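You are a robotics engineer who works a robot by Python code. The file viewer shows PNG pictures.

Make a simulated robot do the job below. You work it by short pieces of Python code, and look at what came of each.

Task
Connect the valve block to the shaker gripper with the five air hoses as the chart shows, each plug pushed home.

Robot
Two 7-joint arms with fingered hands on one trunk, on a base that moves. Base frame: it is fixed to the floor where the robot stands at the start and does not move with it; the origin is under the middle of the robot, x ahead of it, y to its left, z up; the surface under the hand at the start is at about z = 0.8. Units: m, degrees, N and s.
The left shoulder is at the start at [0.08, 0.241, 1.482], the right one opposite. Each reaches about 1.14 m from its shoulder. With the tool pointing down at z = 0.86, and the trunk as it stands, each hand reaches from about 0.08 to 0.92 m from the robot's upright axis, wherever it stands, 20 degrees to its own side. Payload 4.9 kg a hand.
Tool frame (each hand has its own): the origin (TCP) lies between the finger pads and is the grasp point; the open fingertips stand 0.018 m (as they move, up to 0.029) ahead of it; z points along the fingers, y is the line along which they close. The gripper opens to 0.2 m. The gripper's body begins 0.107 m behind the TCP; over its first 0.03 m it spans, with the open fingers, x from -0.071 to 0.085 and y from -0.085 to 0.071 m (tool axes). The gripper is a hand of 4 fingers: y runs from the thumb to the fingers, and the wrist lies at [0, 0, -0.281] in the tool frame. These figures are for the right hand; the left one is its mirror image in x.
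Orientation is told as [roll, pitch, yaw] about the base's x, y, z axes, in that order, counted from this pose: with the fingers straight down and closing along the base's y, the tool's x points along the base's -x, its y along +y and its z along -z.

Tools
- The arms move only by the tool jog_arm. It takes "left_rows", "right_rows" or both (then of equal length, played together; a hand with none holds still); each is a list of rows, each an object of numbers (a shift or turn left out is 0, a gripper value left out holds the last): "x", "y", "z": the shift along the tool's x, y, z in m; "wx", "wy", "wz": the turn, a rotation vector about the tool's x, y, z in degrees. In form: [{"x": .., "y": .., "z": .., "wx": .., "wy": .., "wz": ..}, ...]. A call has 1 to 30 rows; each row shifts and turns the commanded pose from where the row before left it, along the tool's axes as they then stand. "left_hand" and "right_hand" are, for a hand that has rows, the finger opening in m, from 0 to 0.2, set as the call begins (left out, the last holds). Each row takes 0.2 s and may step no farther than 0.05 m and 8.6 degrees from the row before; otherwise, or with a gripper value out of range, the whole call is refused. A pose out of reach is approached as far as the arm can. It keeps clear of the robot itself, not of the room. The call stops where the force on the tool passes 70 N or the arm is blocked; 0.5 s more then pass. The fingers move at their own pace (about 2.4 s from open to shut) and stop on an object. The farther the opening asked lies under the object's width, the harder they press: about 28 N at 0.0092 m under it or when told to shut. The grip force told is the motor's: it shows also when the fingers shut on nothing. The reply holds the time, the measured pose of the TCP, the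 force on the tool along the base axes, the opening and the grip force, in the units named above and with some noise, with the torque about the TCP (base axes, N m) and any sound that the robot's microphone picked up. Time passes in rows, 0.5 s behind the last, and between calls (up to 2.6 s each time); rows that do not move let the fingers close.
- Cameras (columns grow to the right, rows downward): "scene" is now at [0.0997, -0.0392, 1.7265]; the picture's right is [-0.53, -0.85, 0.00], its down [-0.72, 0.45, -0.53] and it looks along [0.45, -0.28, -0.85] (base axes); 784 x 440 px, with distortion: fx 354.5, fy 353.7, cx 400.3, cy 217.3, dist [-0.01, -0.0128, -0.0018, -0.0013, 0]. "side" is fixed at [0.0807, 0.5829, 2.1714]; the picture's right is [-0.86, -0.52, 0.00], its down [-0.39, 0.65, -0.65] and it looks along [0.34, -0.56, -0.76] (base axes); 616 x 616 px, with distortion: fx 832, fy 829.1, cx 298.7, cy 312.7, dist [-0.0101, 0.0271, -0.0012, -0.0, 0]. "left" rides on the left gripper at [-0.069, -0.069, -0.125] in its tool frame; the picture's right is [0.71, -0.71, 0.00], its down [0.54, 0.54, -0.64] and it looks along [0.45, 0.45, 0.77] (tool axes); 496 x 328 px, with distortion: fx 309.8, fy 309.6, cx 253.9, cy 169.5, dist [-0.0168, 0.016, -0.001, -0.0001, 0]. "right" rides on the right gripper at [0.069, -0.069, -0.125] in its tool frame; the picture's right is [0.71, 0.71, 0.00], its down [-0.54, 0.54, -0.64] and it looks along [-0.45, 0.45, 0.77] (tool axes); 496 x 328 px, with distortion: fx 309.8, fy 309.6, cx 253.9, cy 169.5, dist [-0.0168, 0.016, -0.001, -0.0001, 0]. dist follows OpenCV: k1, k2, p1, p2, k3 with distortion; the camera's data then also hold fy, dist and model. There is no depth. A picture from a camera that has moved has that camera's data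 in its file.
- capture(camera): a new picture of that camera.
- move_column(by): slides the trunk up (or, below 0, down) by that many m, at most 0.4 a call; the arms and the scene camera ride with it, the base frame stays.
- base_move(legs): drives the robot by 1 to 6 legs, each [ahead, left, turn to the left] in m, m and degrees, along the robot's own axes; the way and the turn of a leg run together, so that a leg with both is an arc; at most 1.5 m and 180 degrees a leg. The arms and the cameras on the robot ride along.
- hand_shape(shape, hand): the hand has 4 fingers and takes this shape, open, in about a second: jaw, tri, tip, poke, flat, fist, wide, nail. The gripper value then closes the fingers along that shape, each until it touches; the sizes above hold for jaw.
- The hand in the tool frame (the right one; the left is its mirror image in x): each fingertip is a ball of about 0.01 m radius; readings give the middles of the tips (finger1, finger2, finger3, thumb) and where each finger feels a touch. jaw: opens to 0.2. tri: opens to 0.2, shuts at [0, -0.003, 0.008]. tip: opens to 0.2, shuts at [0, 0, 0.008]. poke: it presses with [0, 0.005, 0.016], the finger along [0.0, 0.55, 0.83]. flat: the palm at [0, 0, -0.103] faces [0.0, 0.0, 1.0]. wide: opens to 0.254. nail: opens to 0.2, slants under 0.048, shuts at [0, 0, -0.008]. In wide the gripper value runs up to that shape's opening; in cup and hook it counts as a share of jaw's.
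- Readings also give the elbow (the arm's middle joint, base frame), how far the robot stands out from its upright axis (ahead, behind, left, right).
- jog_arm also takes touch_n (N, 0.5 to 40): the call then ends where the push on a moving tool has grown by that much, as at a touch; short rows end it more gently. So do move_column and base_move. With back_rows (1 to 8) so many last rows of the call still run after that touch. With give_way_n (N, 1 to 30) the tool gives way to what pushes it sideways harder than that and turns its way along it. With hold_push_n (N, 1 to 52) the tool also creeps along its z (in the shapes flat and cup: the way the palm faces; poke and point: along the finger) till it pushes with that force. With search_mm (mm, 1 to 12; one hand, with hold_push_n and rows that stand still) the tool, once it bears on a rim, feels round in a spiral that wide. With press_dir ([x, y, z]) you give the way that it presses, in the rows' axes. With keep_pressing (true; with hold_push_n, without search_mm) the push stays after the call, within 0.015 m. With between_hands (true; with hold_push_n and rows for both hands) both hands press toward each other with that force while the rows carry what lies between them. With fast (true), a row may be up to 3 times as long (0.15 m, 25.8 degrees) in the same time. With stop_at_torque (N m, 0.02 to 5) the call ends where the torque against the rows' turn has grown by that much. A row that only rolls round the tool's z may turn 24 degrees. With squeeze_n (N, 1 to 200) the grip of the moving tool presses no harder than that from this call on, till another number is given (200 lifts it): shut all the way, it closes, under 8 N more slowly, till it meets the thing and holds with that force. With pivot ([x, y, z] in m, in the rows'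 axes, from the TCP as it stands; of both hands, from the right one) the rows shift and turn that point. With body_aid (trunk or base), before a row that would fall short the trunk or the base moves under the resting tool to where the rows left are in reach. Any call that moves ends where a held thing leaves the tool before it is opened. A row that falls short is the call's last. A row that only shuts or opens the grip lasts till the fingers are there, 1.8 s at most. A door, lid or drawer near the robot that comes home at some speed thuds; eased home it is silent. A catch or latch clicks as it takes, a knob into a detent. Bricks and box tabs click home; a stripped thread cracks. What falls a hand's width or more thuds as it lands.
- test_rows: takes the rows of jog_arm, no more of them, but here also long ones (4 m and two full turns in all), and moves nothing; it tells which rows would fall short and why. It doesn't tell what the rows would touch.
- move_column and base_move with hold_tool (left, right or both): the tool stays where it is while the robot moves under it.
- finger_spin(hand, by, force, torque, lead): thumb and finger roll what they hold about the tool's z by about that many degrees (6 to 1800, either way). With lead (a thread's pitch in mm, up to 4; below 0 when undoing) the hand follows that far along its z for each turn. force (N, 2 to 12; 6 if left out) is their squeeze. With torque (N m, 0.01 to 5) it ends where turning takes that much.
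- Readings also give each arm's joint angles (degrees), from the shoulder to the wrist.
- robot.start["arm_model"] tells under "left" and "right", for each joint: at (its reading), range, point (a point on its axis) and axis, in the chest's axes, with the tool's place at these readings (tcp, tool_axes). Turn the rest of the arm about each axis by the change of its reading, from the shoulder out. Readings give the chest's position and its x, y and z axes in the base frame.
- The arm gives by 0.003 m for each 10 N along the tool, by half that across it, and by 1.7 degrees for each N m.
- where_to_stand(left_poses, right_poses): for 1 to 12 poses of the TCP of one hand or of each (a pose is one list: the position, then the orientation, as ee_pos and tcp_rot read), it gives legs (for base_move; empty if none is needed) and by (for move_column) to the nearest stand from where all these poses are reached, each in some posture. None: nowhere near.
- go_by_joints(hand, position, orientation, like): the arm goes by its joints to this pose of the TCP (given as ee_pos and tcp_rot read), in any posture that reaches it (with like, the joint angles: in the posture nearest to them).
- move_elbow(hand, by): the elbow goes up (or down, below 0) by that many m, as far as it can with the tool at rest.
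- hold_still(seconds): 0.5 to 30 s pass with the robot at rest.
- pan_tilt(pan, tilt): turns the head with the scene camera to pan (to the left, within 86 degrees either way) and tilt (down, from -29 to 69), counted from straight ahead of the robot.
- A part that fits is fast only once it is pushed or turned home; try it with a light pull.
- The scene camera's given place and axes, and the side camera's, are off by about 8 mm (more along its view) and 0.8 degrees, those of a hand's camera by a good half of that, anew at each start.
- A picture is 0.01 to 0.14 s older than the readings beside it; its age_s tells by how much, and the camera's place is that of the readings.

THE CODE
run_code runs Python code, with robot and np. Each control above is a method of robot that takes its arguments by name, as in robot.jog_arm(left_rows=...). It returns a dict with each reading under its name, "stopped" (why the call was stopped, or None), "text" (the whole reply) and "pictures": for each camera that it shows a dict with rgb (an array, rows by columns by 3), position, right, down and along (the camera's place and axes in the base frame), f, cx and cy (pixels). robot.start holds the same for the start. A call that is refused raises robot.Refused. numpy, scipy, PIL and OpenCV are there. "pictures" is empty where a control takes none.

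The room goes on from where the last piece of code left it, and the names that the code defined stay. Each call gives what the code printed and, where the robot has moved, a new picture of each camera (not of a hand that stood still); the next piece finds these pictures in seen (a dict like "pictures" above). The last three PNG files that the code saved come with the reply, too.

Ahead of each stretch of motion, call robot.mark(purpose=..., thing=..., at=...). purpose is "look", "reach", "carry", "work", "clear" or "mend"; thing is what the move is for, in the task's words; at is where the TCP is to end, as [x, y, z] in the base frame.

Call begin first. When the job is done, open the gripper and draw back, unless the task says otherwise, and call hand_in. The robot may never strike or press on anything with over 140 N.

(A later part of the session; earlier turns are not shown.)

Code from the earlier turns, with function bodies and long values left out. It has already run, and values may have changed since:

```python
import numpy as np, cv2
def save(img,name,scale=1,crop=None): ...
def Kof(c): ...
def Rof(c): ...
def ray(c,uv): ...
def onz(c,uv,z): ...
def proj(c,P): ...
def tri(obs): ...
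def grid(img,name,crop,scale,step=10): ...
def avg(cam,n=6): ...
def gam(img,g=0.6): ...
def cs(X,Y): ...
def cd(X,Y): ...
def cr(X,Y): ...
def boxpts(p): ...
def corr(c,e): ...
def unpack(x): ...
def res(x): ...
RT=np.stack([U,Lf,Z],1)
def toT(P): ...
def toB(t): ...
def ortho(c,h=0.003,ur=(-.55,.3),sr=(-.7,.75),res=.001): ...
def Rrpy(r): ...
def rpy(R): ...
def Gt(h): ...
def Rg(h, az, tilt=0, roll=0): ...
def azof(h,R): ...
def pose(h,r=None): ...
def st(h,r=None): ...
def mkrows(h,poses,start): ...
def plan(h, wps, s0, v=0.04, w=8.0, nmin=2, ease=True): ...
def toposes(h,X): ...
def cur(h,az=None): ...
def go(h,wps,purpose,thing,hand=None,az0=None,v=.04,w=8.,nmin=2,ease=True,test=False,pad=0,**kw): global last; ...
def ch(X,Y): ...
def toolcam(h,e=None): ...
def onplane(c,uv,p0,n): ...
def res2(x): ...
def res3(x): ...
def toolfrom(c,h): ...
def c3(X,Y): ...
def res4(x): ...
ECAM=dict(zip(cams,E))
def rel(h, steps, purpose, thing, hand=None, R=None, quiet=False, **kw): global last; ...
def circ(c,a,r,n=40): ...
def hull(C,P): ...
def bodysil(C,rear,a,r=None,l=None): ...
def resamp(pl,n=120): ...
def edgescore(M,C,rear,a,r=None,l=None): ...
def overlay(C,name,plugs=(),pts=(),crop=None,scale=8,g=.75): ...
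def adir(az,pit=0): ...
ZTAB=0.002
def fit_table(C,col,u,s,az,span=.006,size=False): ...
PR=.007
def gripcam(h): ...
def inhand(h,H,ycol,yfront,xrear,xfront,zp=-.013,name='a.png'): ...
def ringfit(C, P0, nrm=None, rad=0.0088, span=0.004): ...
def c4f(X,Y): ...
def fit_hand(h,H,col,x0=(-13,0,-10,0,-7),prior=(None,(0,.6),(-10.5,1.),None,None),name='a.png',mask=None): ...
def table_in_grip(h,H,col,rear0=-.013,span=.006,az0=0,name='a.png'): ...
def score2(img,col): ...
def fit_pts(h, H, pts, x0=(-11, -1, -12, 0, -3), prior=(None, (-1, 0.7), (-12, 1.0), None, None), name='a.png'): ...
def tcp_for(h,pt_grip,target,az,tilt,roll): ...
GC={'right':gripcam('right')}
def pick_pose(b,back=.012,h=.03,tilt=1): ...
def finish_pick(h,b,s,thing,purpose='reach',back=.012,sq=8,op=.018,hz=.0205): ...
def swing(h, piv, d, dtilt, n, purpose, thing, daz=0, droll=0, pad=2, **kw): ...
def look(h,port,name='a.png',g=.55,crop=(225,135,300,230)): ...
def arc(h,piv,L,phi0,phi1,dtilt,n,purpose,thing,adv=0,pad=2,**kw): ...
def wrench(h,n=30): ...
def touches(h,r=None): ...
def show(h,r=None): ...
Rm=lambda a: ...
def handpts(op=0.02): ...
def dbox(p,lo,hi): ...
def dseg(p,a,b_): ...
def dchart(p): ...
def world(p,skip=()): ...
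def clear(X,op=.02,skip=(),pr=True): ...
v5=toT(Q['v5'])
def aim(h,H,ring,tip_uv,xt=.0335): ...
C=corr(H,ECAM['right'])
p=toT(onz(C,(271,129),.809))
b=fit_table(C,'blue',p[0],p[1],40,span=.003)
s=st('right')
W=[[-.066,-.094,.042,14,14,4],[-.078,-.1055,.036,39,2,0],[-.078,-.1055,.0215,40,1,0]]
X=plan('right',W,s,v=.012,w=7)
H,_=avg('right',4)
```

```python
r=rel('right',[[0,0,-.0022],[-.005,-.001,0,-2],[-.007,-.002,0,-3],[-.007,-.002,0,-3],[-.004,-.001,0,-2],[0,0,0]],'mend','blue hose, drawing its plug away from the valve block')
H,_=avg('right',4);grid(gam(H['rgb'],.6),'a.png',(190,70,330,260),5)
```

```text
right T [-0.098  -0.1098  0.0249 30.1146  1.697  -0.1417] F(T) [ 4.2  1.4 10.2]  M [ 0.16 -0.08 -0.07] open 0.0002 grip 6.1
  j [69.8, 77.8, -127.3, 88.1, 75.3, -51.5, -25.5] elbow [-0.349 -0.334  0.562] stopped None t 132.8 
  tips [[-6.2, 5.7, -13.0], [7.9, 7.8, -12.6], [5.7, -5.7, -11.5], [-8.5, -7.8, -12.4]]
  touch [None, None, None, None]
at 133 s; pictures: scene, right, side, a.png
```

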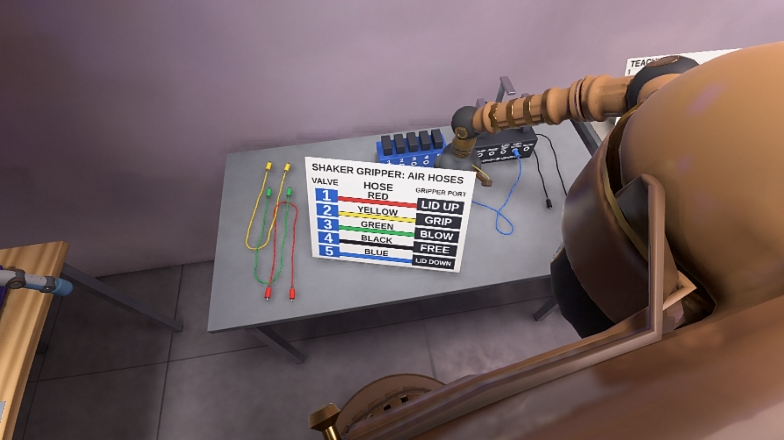

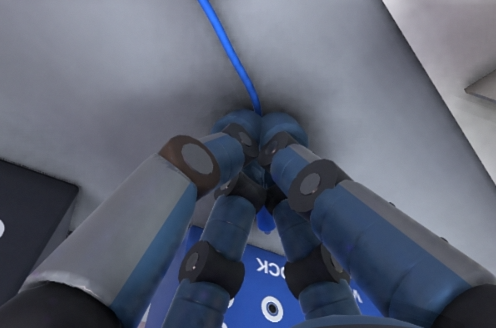

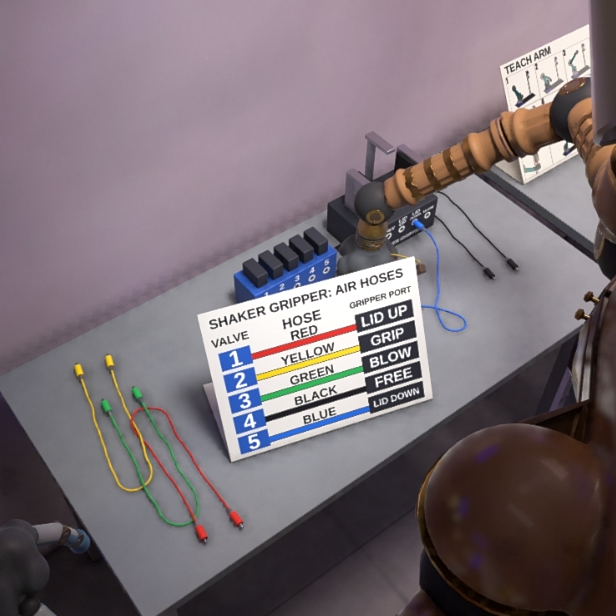

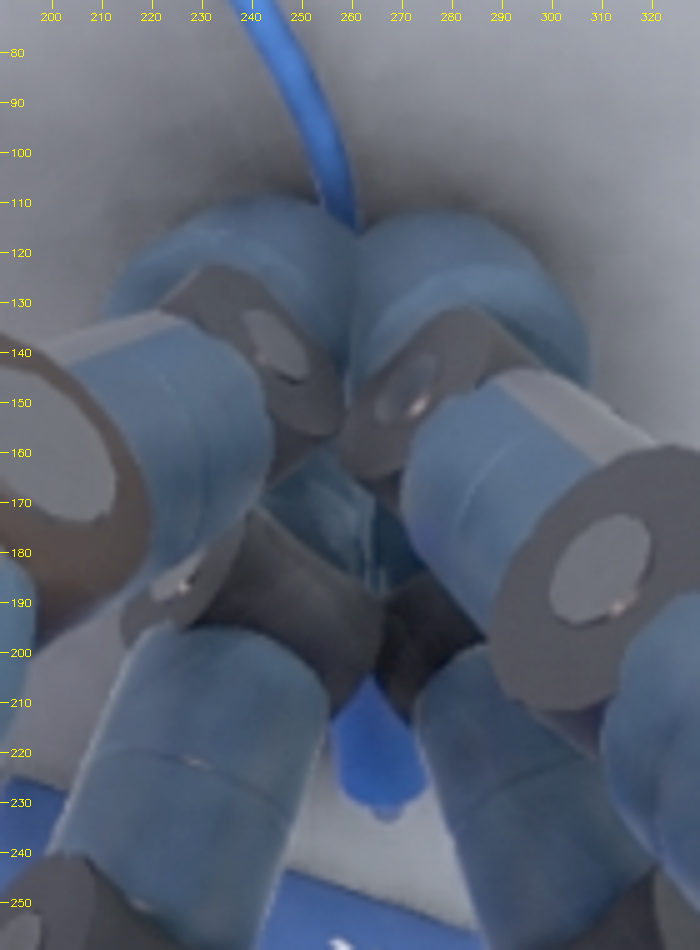

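```python
f=adir(33)
r=rel('right',[[0,0,.002],[0,0,.002,1,-.6],list(f*.006)+[2],list(f*.009)+[2],list(f*.007)+[1],list(f*.003)],'mend','blue plug for valve 5, grip at its collar',hand=.022)
H,_=avg('right',6)
b,c,s=table_in_grip('right',H,'blue',rear0=.021,span=.006)
```

```text
right T [-0.0813 -0.0986  0.0228 35.8003  0.3536  0.0707] F(T) [-0.6 -0.4  0. ]  M [-0.04  0.01 -0.02] open 0.0222 grip 0.1
  j [66.7, 77.2, -125.9, 84.1, 78.4, -53.2, -33.5] elbow [-0.338 -0.316  0.555] stopped None t 134.3 
  tips [[-15.0, 14.8, -7.7], [15.2, 14.9, -7.4], [15.4, -15.1, -9.3], [-15.2, -15.1, -7.8]]
  touch [None, None, None, None]
plug rear u,s,az [-64.24 -87.96  35.7 ] score 0.056
tool [-0.0813 -0.0997  0.0231 35.8924  0.298   0.1776] centre in grip frame [ 33.7  -0.6 -14.3] yaw -0.2
at 134 s; pictures: scene, right, side, a.png
```

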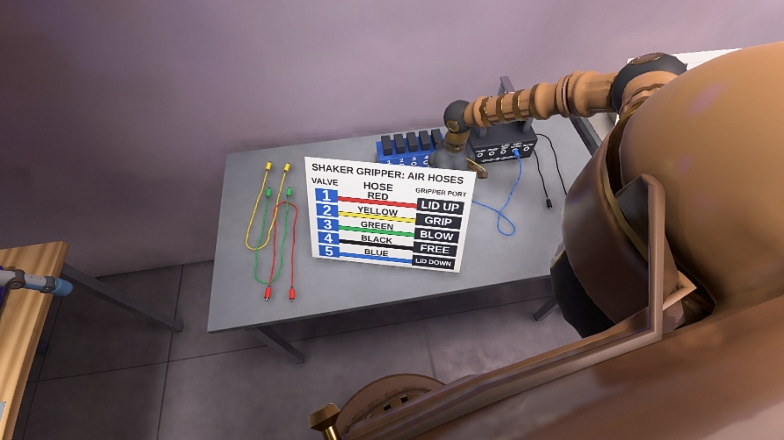

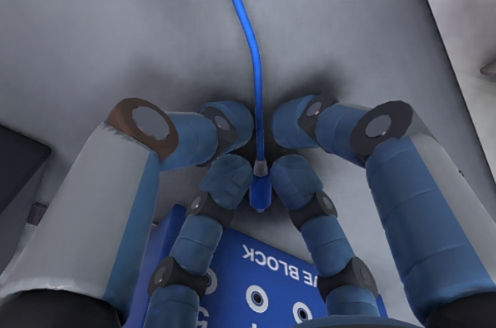

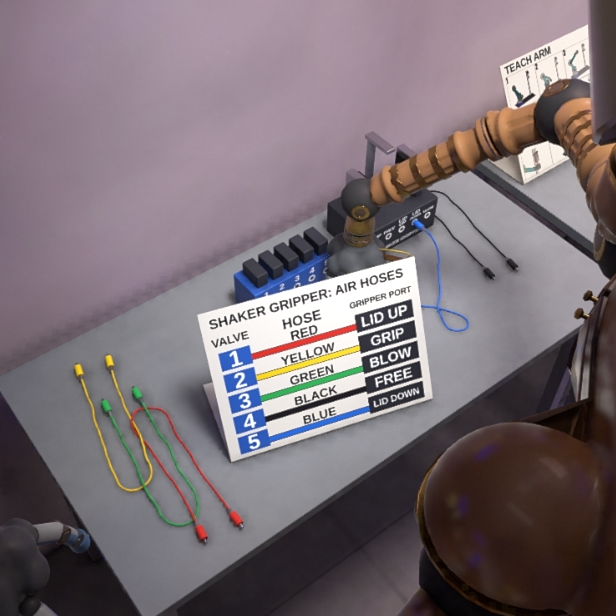

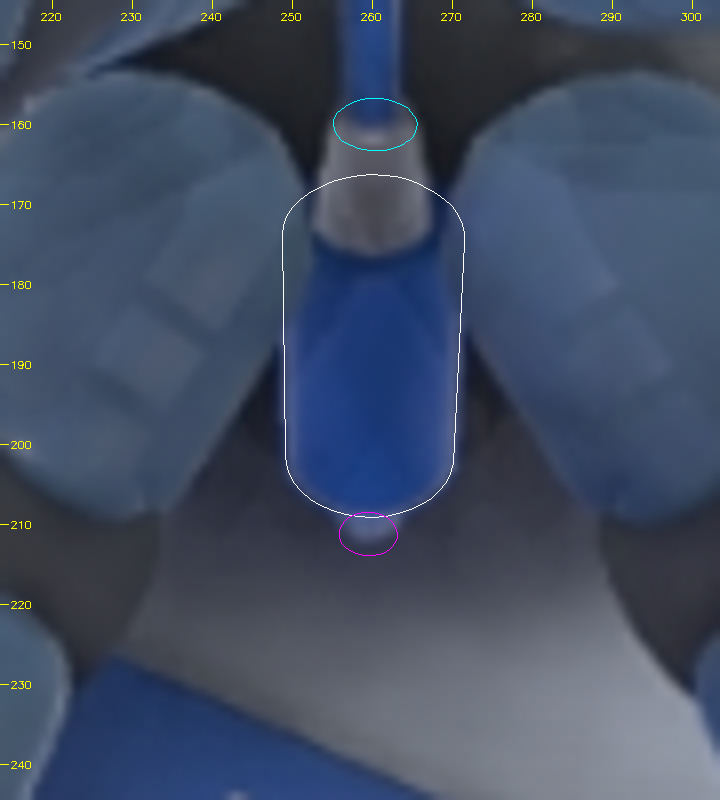

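```python
f=adir(35.8)*.003
rel('right',[[f[0]*.6,f[1]*.6,-.0017],[f[0]*.4,f[1]*.4,-.0013]],'mend','blue plug for valve 5, grip at its collar')
r=rel('right',[[0,0,0]]*5,'mend','blue plug for valve 5, grip at its collar',hand=.002,squeeze_n=8)
H,_=avg('right',4);grid(gam(H['rgb'],.6),'a.png',(190,70,330,260),5)
```

```text
right T [-0.078  -0.0969  0.019  35.8008  0.4243 -0.    ] F(T) [ 0.1 -0.5  0.4]  M [-0.03  0.02  0.02] open 0.0222 grip 0.0
  j [66.3, 76.8, -125.8, 83.4, 78.4, -53.1, -33.6] elbow [-0.331 -0.31   0.553] stopped None t 135.1 
  tips [[-15.0, 14.8, -7.7], [15.2, 14.9, -7.4], [15.4, -14.6, -7.9], [-15.2, -15.1, -7.8]]
  touch [None, None, None, None]
right T [-0.078  -0.0981  0.0223 35.8003  0.2828 -0.    ] F(T) [-0.8 -0.4  3.8] mean M [-0.01  0.03  0.03] open 0.0 grip 7.7
  j [66.3, 76.9, -125.8, 83.4, 78.5, -53.3, -33.7] elbow [-0.335 -0.312  0.555] stopped None t 137.1 
  tips [[-3.7, 5.0, -10.3], [10.6, 7.9, -7.8], [8.4, -8.6, -7.9], [-6.2, -5.4, -9.7]]
  touch [None, None, None, None]
at 137 s; pictures: scene, right, side, a.png
```

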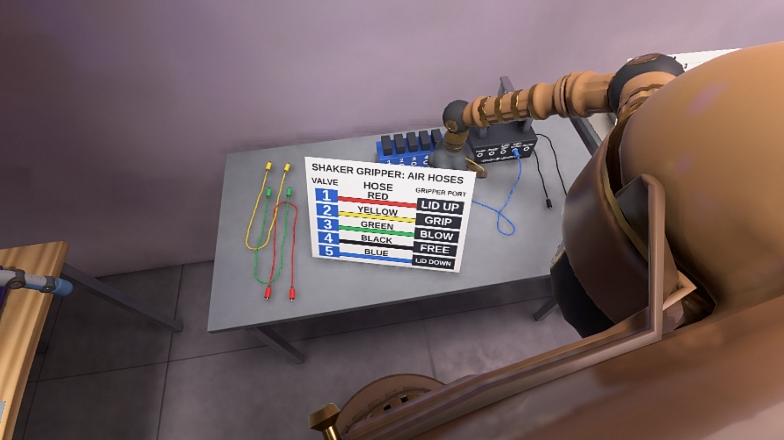

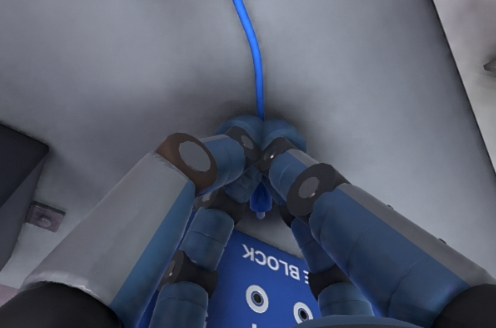

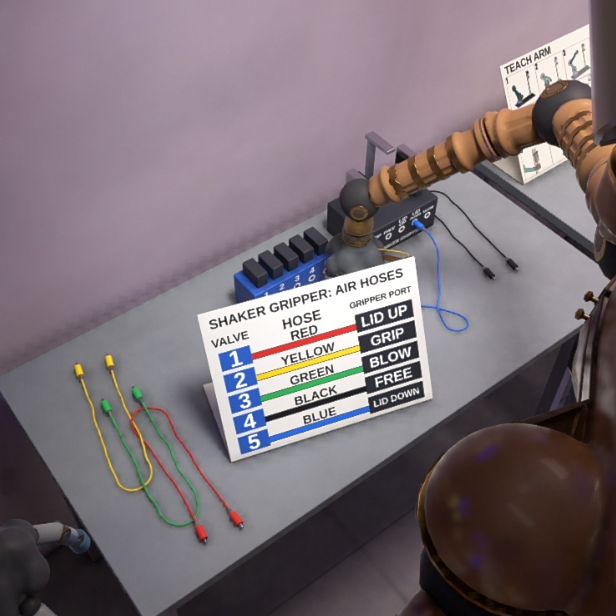

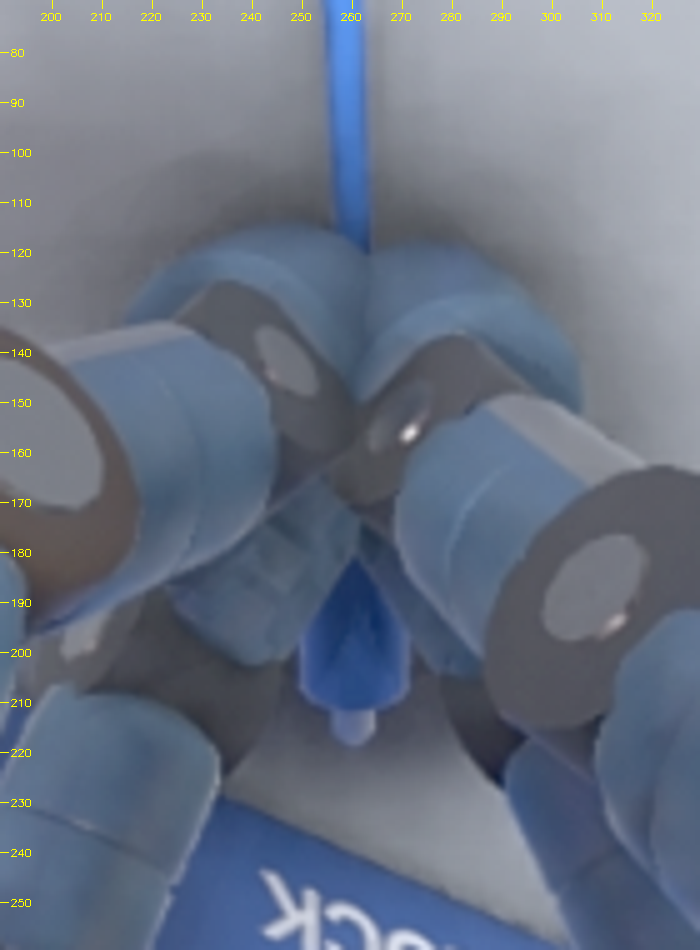

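```python
r=rel('right',[[0,0,.004],[0,0,.005],[0,0,.006,-3]],'carry','blue plug to valve port 5')
H,_=avg('right',4);grid(gam(H['rgb'],.6),'a.png',(190,70,330,260),5)
print(r['text'][r['text'].find('right_ee_pos'):][:700])
```

```text
right T [-0.078  -0.0967  0.0345 33.1999  0.2828  0.1414] F(T) [-0.  -0.2 -1. ]  M [-0.03  0.03  0.03] open 0.0 grip 8.2
  j [66.6, 78.1, -125.6, 85.0, 78.8, -53.7, -30.3] elbow [-0.335 -0.317  0.566] stopped None t 138.2 
  tips [[-3.9, 5.2, -12.6], [10.2, 8.1, -8.0], [8.6, -7.6, -8.5], [-6.2, -5.4, -9.7]]
  touch [None, None, None, None]
right_ee_pos: [0.6029, -0.5174, 0.8345]
right_tcp_rot: [0.3, -0.1, -33.8]
right_force: [-0.1, -0.2, -1.0]
right_moment: [-0.02, 0.04, 0.03]
right_opening: 0.0
right_gripper_force: 8.2
right_shape: jaw
right_fingertips: [[0.0064, 0.0009, 0.0126], [-0.0015, 0.0129, 0.008], [-0.0115, 0.0007, 0.0085], [0.0006, -0.0082, 0.0097]]
right_joint angles: [66.6, 78.1, -125.6, 85.0, 78.8, -53.7, -30.3]
right_elbow: [0.2818, -0.6257, 1.366]
right joints allow a turn about the tool's z of: [240.0, -140.0]
trunk travel left (down, up): [-0.498, 0.342]
robot x, y, heading: [-0.0007, 0.0011, -0.1]
stands out: [0.707, 0.3, 0.754, 0.7]
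chest position: [0.0063, 0.0002, 1.4814]
chest axes: [[1.0, 0.0, -0.0036], [
at 138 s; pictures: scene, right, side, a.png
```

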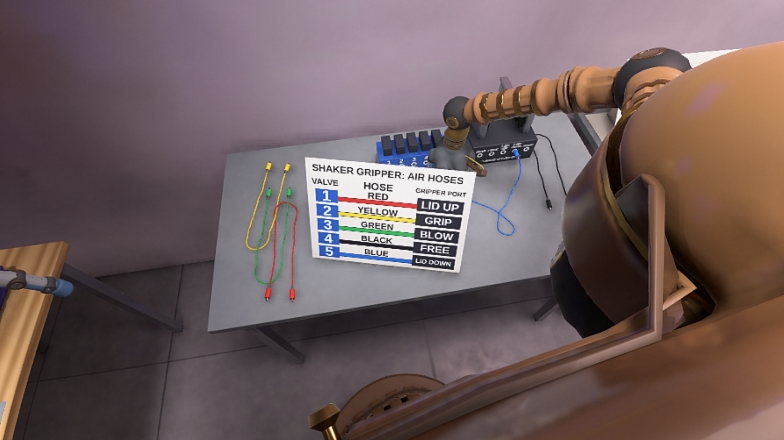

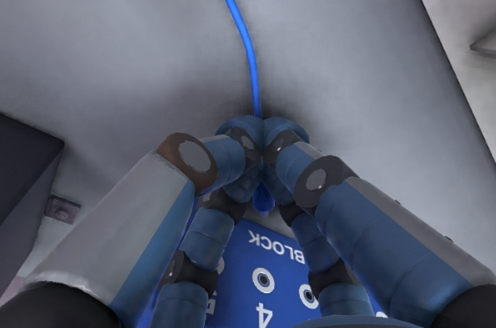

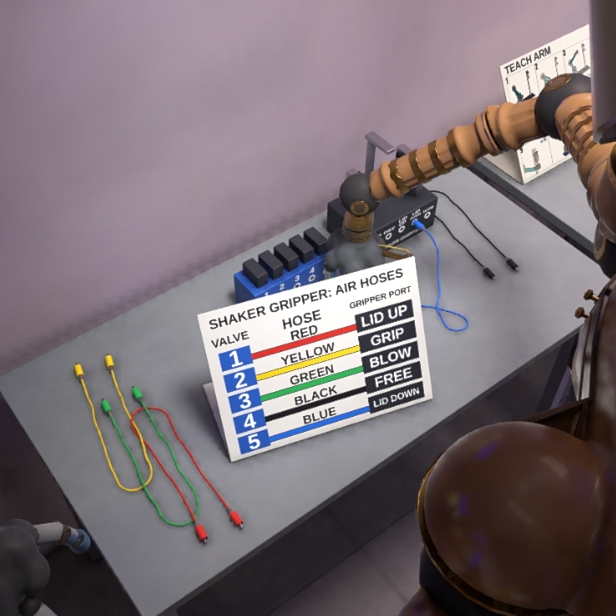

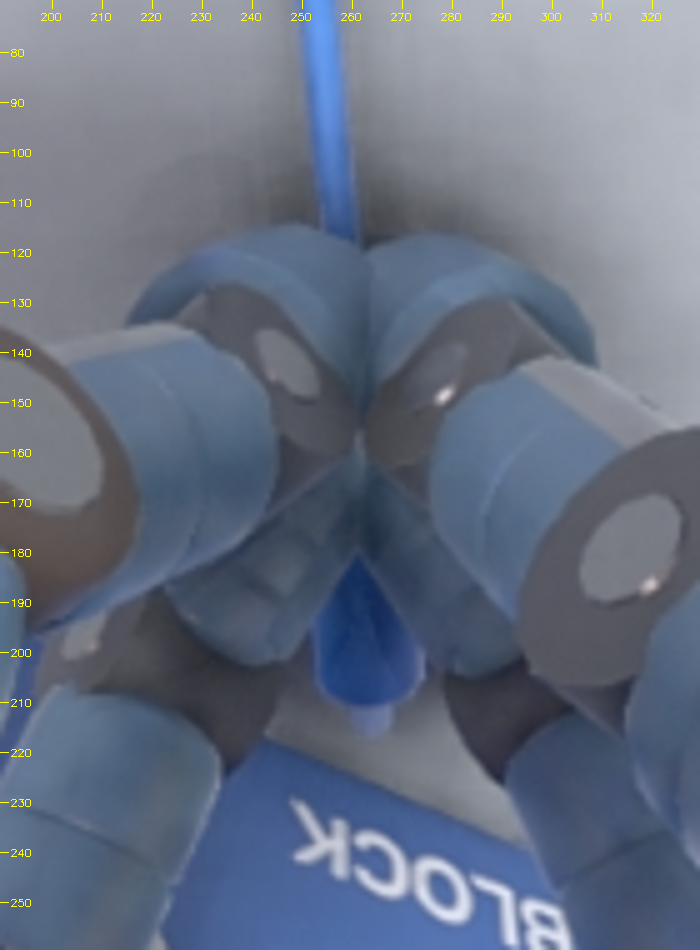

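```python
for xt in (.049,.051,.053): print(onplane(GC['right'],(264,214.3),[xt,0,0],np.array([1.,0,0])))
tipg=onplane(GC['right'],(264,214.3),[.051,0,0],np.array([1.,0,0]))
s=st('right');pre=tcp_for('right',tipg,v5+[-.012,0,0],-2,-4,0);print(np.round(pre,4))
W=[[-.076,-.092,.053,16,-1,0],pre]
X=plan('right',W,s,v=.012,w=6);clear(X)
r=go('right',W,'carry','blue plug to valve port 5',v=.012,w=6)
H,g_,P,R=look('right','v5',crop=(225,165,300,255))
```

```text
[ 0.049   0.0022 -0.0056]
[ 0.051   0.0022 -0.0074]
[ 0.053   0.0023 -0.0092]
[-0.0639 -0.0861  0.0615 -2.     -4.      0.    ]
{'valve': (np.float64(7.8), 'FRmiddle', 0), 'table': (np.float64(20.2), 'RRdistal', 0)}
right T [-0.0648 -0.0862  0.0621 -2.341  -3.747  -0.0688] F(T) [ 0.5 -0.8  0.4]  M [-0.01 -0.   -0.02] open 0.0 grip 7.6
  j [65.0, 77.8, -120.3, 82.1, 83.4, -61.3, 0.9] elbow [-0.325 -0.303  0.563] stopped None t 140.4 
  tips [[-3.7, 5.1, -10.6], [10.6, 8.2, -6.8], [8.6, -7.6, -8.5], [-6.2, -5.4, -9.7]]
  touch [None, None, None, None]
ring [-0.0014 -0.087   0.0508] r 9.17 px [265.5 225.2] score 0.133
[-0.0626 -0.0878  0.0616] [-2.4117 -3.5832 -0.2999]
at 140 s; pictures: scene, right, side, a.png
```

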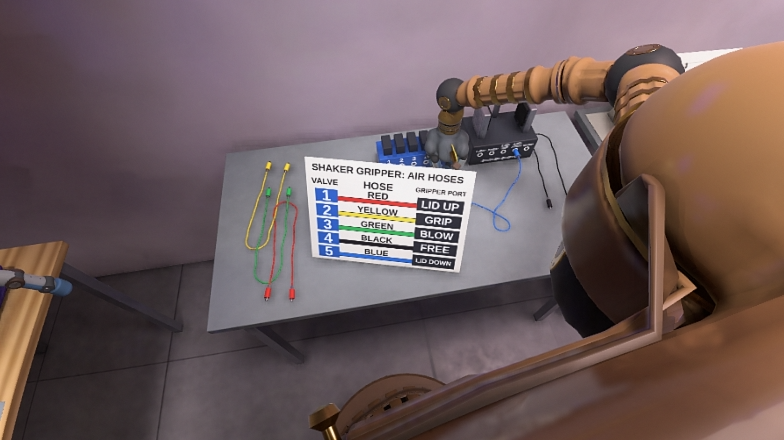

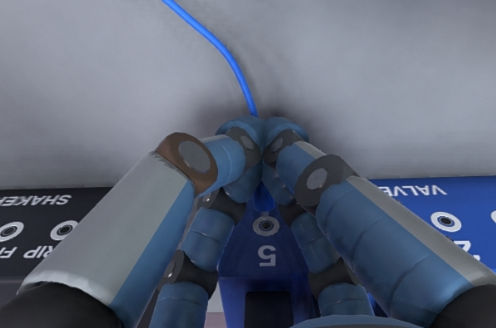

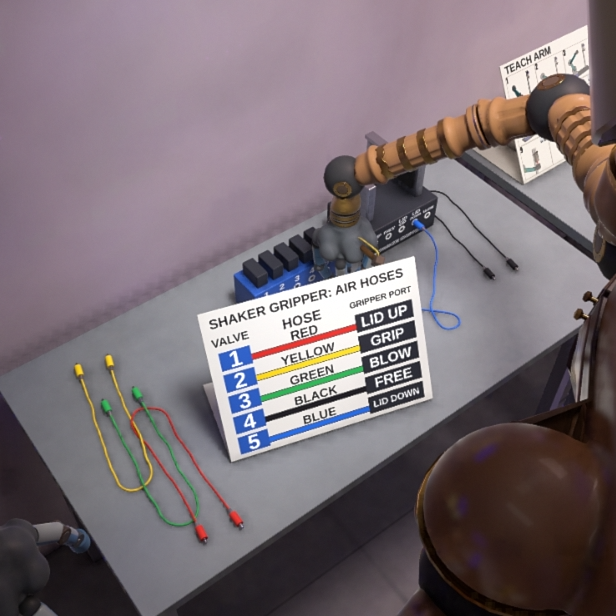

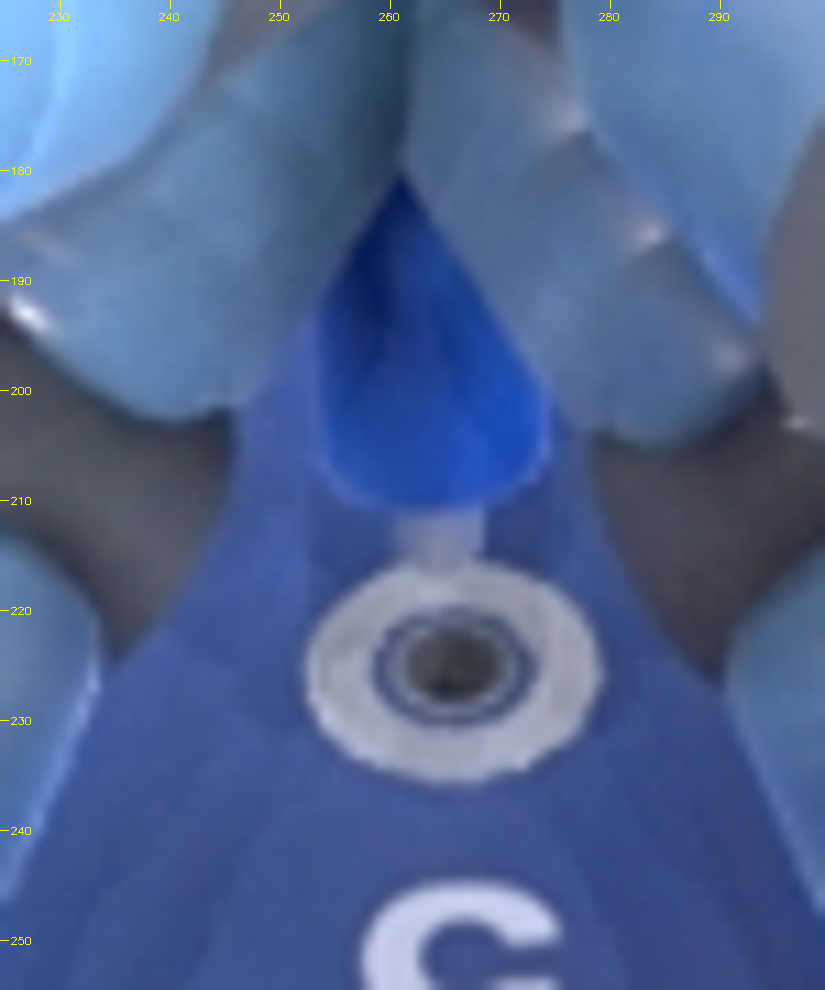

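```python
g,d=aim('right',H,g_,(264.6,214.7),.051)
d=d-[.0008,0,0]
r=rel('right',[list(d*.45),list(d*.35),list(d*.2),[0,0,0],[0,0,0]],'carry','blue plug to valve port 5')
H,g_,P,R=look('right','v5',crop=(225,165,300,255))
```

```text
tip in grip [51.   2.6 -7. ] tip T [-0.0121 -0.0874  0.0514] to mouth (mm) [10.6  0.4 -0.6]
right T [-0.0544 -0.0872  0.0619 -2.2504 -3.6765 -0.2814] F(T) [-1.7  0.  -0.4] mean M [-0.02  0.01 -0.03] open 0.0 grip 7.8
  j [63.9, 77.5, -120.2, 79.8, 84.3, -61.1, -0.5] elbow [-0.322 -0.299  0.565] stopped None t 141.6 
  tips [[-3.5, 5.2, -12.6], [10.6, 8.2, -6.8], [7.6, -8.6, -8.4], [-6.2, -5.4, -9.7]]
  touch [None, None, None, None]
ring [-0.0014 -0.0854  0.0503] r 9.25 px [265.9 214.7] score 0.065
[-0.0545 -0.0869  0.0632] [-2.2075 -3.693  -0.1822]
at 142 s; pictures: scene, right, side, a.png
```

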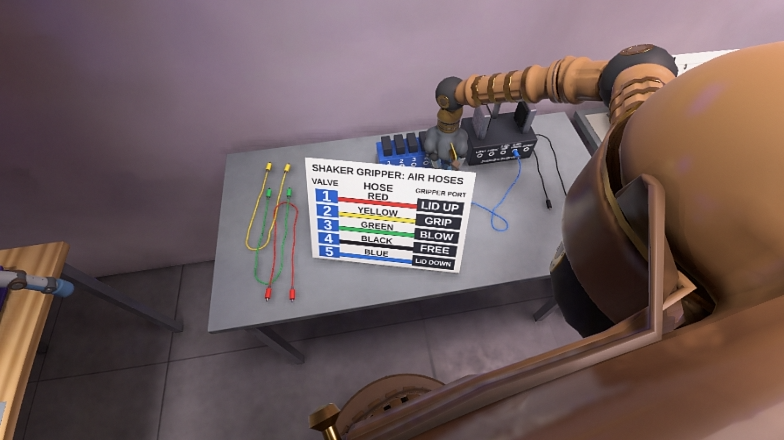

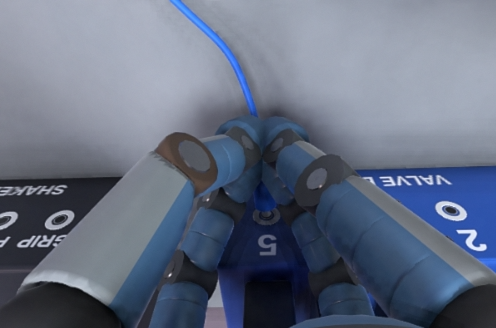

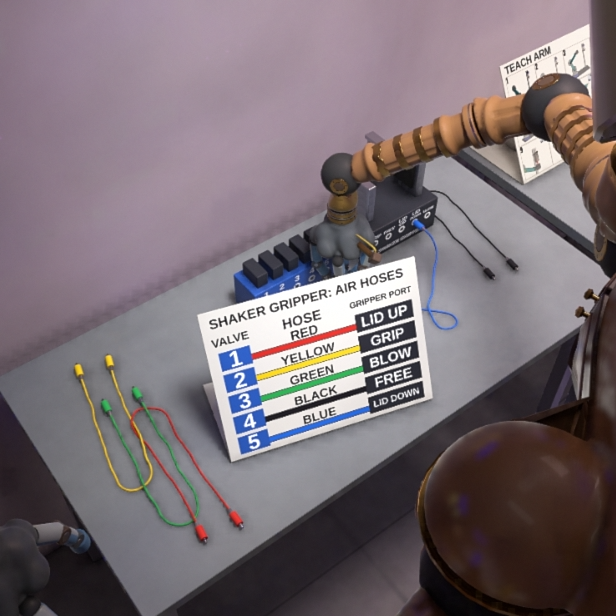

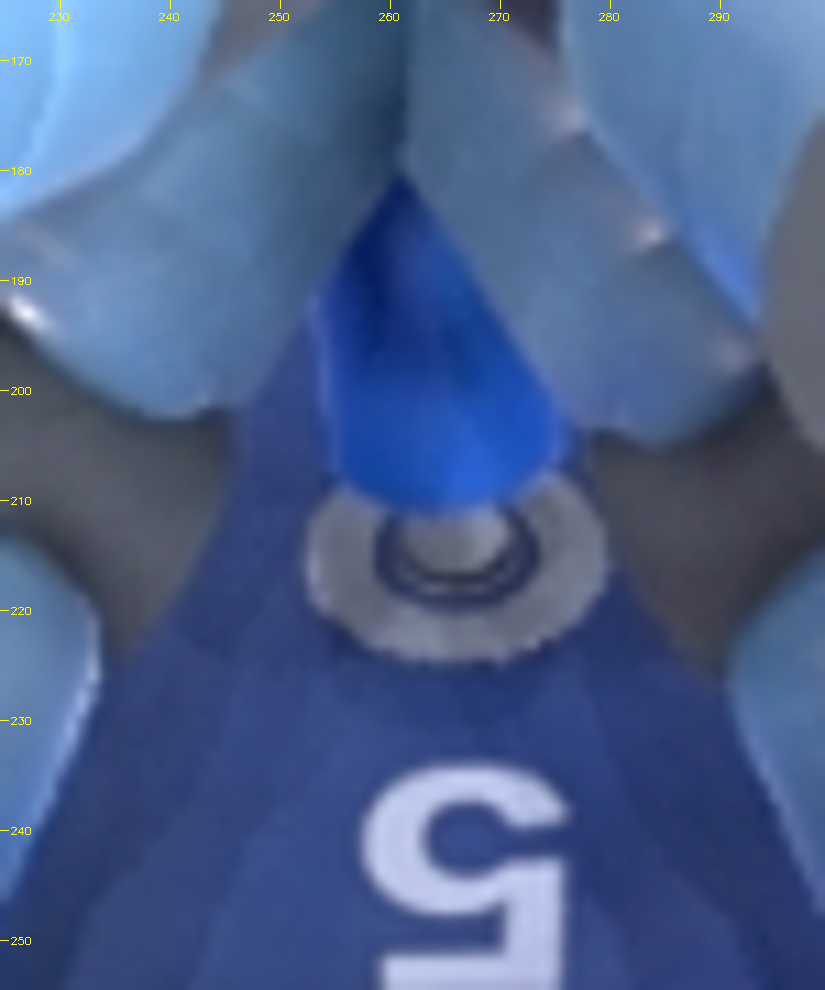

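```python
r=rel('right',[[.001,.0006,.002],[.0012,.0006,.0018],[.0013,0,.0002],[0,0,0],[0,0,0]],'work','blue plug into valve port 5')
H,g_,P,R=look('right','v5',crop=(225,165,300,255))
```

```text
right T [-0.0508 -0.0851  0.0668 -2.2508 -3.7472 -0.3521] F(T) [-3.8  0.3  0. ] mean M [ 0.01  0.05 -0.04] open 0.0 grip 8.1
  j [63.6, 77.6, -119.8, 79.3, 84.7, -61.6, -0.8] elbow [-0.32  -0.297  0.564] stopped None t 142.6 
  tips [[-4.0, 5.7, -12.2], [9.6, 8.2, -7.5], [7.6, -8.6, -8.4], [-6.2, -5.4, -9.7]]
  touch [None, None, None, None]
ring [-0.0014 -0.0852  0.049 ] r 9.25 px [262.8 208.3] score 0.057
[-0.0515 -0.0847  0.0652] [-2.321  -3.877  -0.3311]
at 143 s; pictures: scene, right, side, a.png
```

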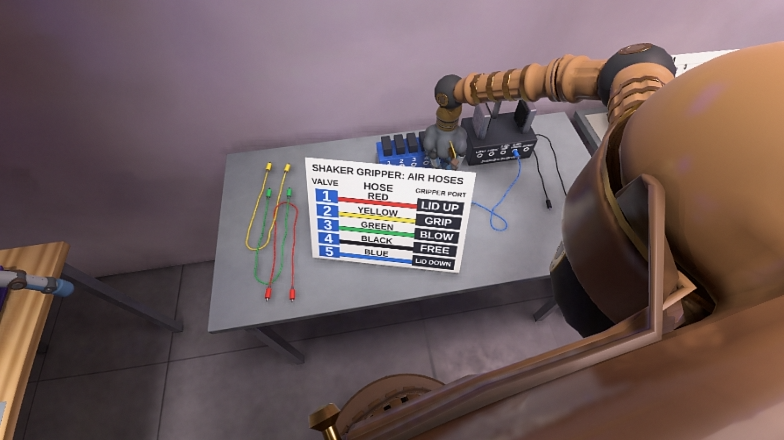

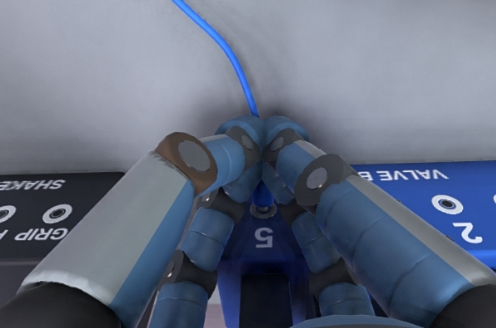

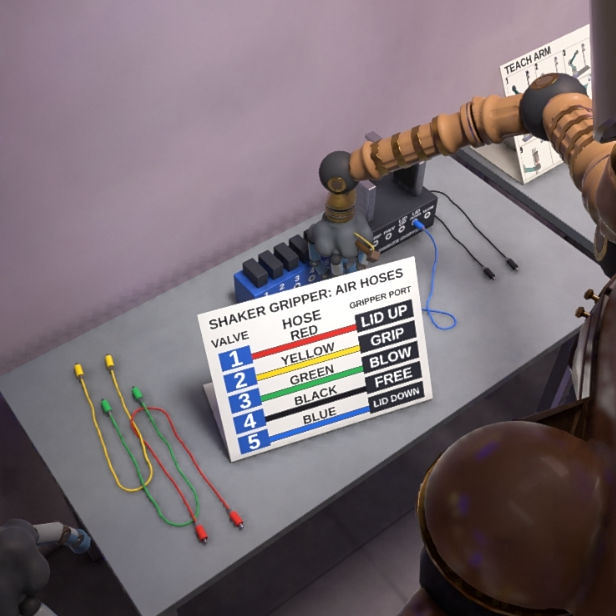

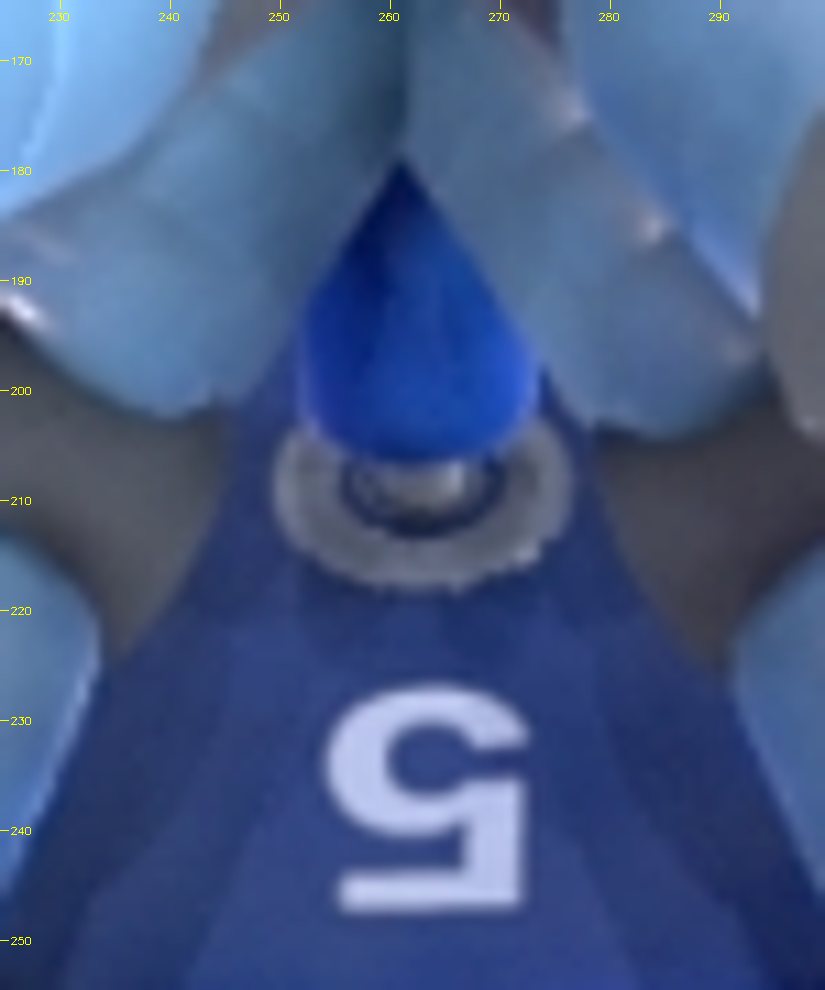

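```python
r=rel('right',[[.002,0,0],[.002,0,0],[.002,0,0],[0,0,0],[0,0,0]],'work','blue plug into valve port 5',squeeze_n=12)
H,g_,P,R=look('right','v5',crop=(225,165,300,255))
```

```text
right T [-0.0478 -0.0844  0.0639 -2.1367 -4.0298 -0.21  ] F(T) [-9.9  1.1  0. ] mean M [0.02 0.09 0.02] open 0.0 grip 12.0
  j [63.0, 77.2, -119.4, 78.0, 85.2, -61.9, -1.7] elbow [-0.317 -0.292  0.564] stopped None t 143.7 
  tips [[-4.1, 4.1, -10.0], [8.1, 8.8, -7.4], [7.8, -9.1, -6.8], [-6.2, -5.4, -9.7]]
  touch [None, None, None, None]
ring [-0.0014 -0.0855  0.0492] r 9.2 px [261.6 206.5] score 0.054
[-0.0476 -0.0842  0.0633] [-2.3282 -4.0936 -0.2332]
at 144 s; pictures: scene, right, side, a.png
```

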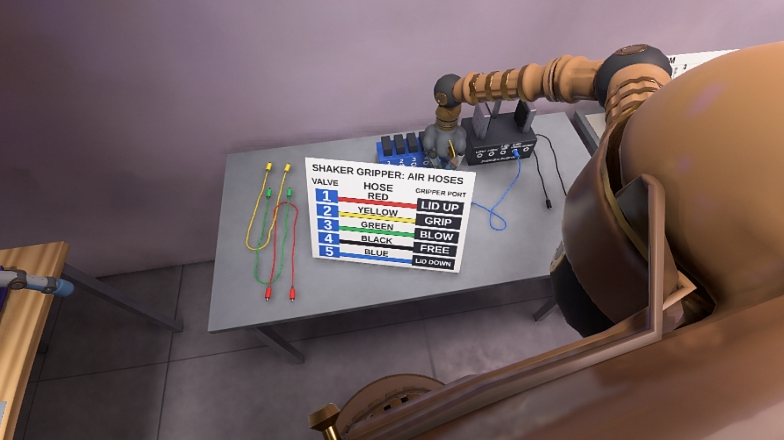

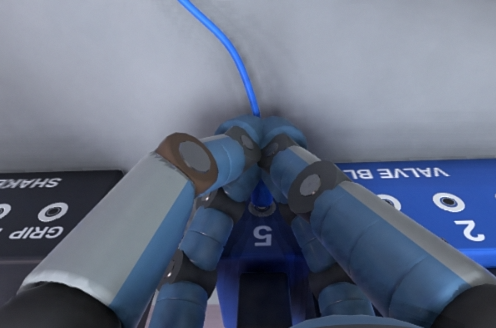

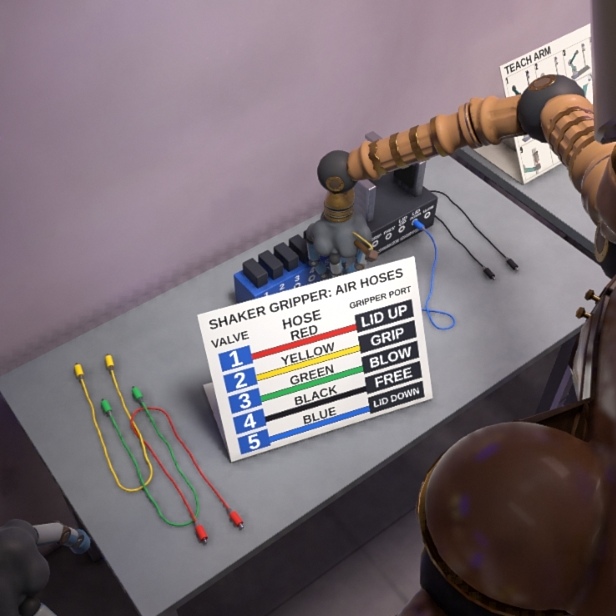

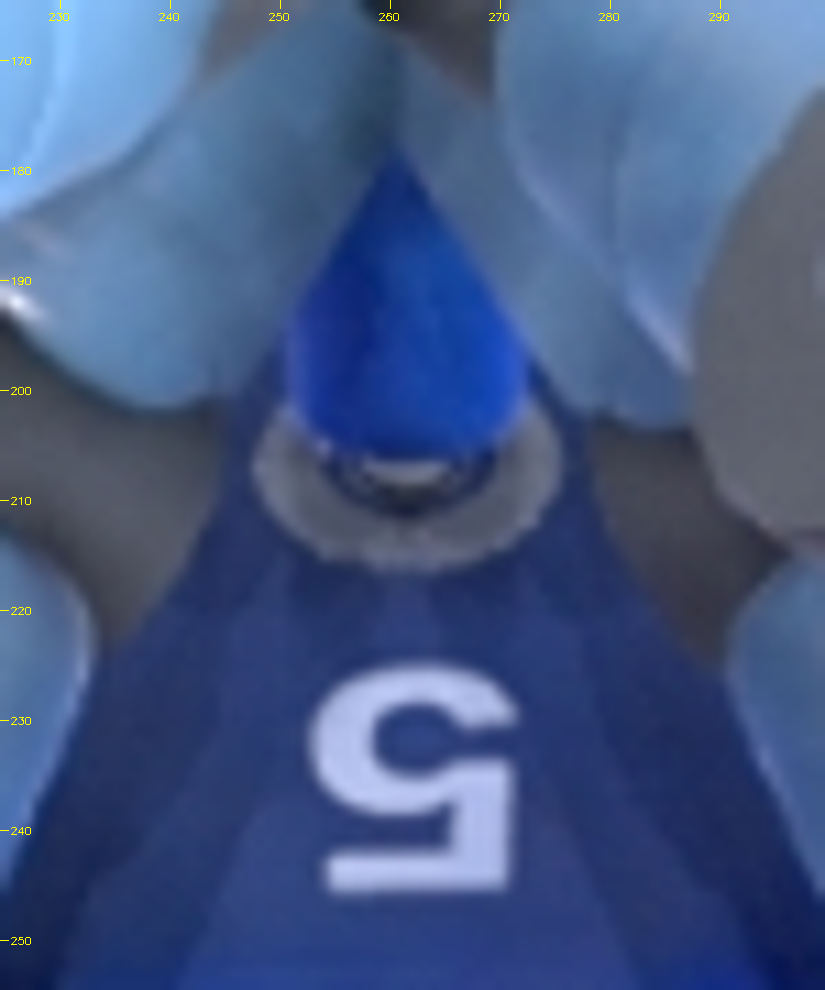

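```python
r=rel('right',[[.002,-.0003,.0005],[.002,0,.0003],[0,0,0],[0,0,0]],'work','blue plug into valve port 5',squeeze_n=15)
H,g_,P,R=look('right','v5',crop=(225,165,300,255))
```

```text
right T [-0.046  -0.0838  0.0662 -2.1365 -3.9591 -0.1393] F(T) [-14.3   0.7   0.6] mean M [ 0.07 -0.03  0.17] open 0.0 grip 15.4
  j [62.9, 77.1, -119.2, 77.6, 85.3, -62.1, -2.2] elbow [-0.317 -0.291  0.562] stopped None t 144.6 
  tips [[-4.1, 4.1, -10.0], [8.1, 8.8, -7.4], [7.2, -8.8, -7.6], [-6.2, -5.4, -9.7]]
  touch [None, [40.4, 31.8, 27.0], None, None]
ring [-0.0014 -0.0856  0.051 ] r 9.17 px [261.6 202.4] score 0.05
[-0.0454 -0.0846  0.0665] [-2.0393 -3.9844 -0.1273]
at 145 s; pictures: scene, side, a.png
```

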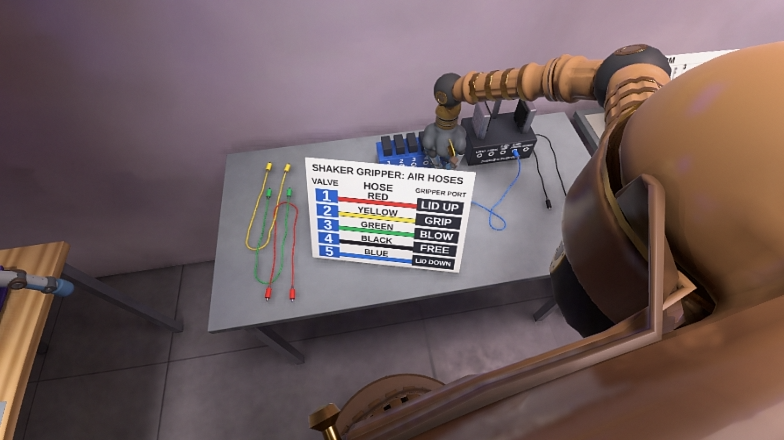

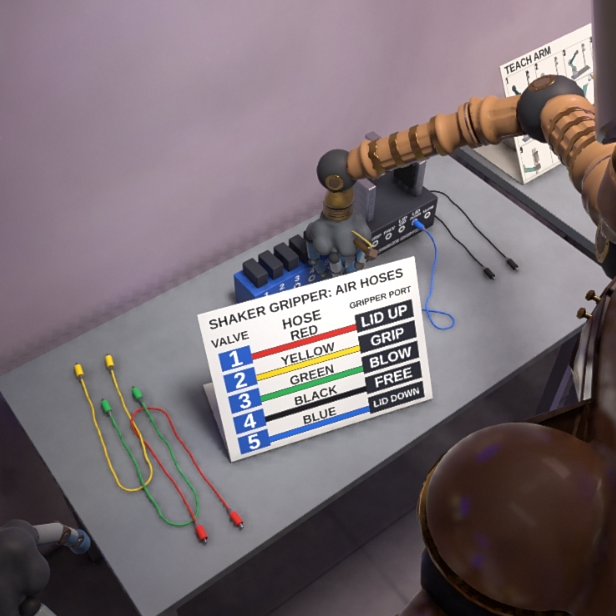

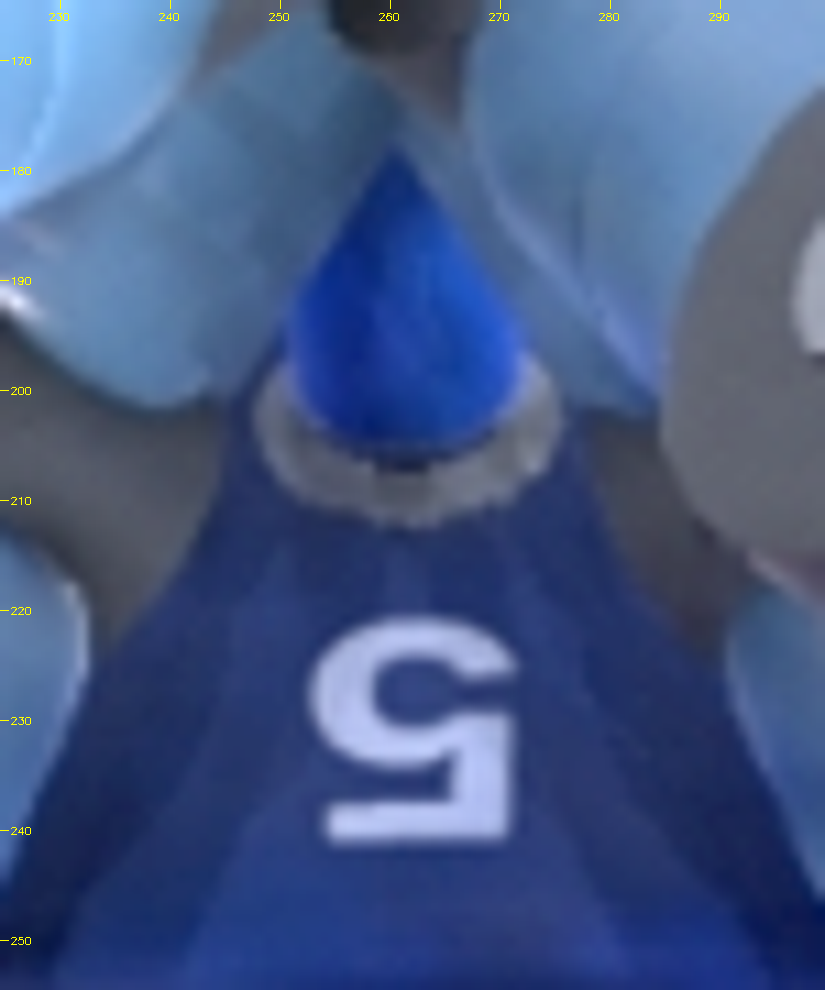

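```python
r=swing('right',np.array([.014,0,-.0125]),[.003,0,0],9,4,'work','blue plug into valve port 5',daz=2,pad=2)
H,g_,P,R=look('right','v5',crop=(225,165,300,255))
```

```text
right T [-0.0447 -0.0843  0.0639  0.084   4.3123 -0.0739] F(T) [-12.4   0.8  -0. ] mean M [-0.01  0.22  0.  ] open 0.0 grip 14.5
  j [66.1, 78.8, -122.2, 85.5, 75.5, -54.7, 5.0] elbow [-0.331 -0.313  0.571] stopped None t 145.9 HEARD snap
  tips [[-4.1, 4.1, -10.0], [8.1, 8.8, -7.4], [7.2, -8.8, -7.6], [-6.2, -5.4, -9.7]]
  touch [None, None, None, None]
ring [-0.0014 -0.0856  0.05  ] r 9.09 px [260.2 194.9] score 0.024
[-0.0445 -0.0854  0.0631] [-0.001   4.3426 -0.0582]
at 146 s; pictures: scene, right, side, a.png
```

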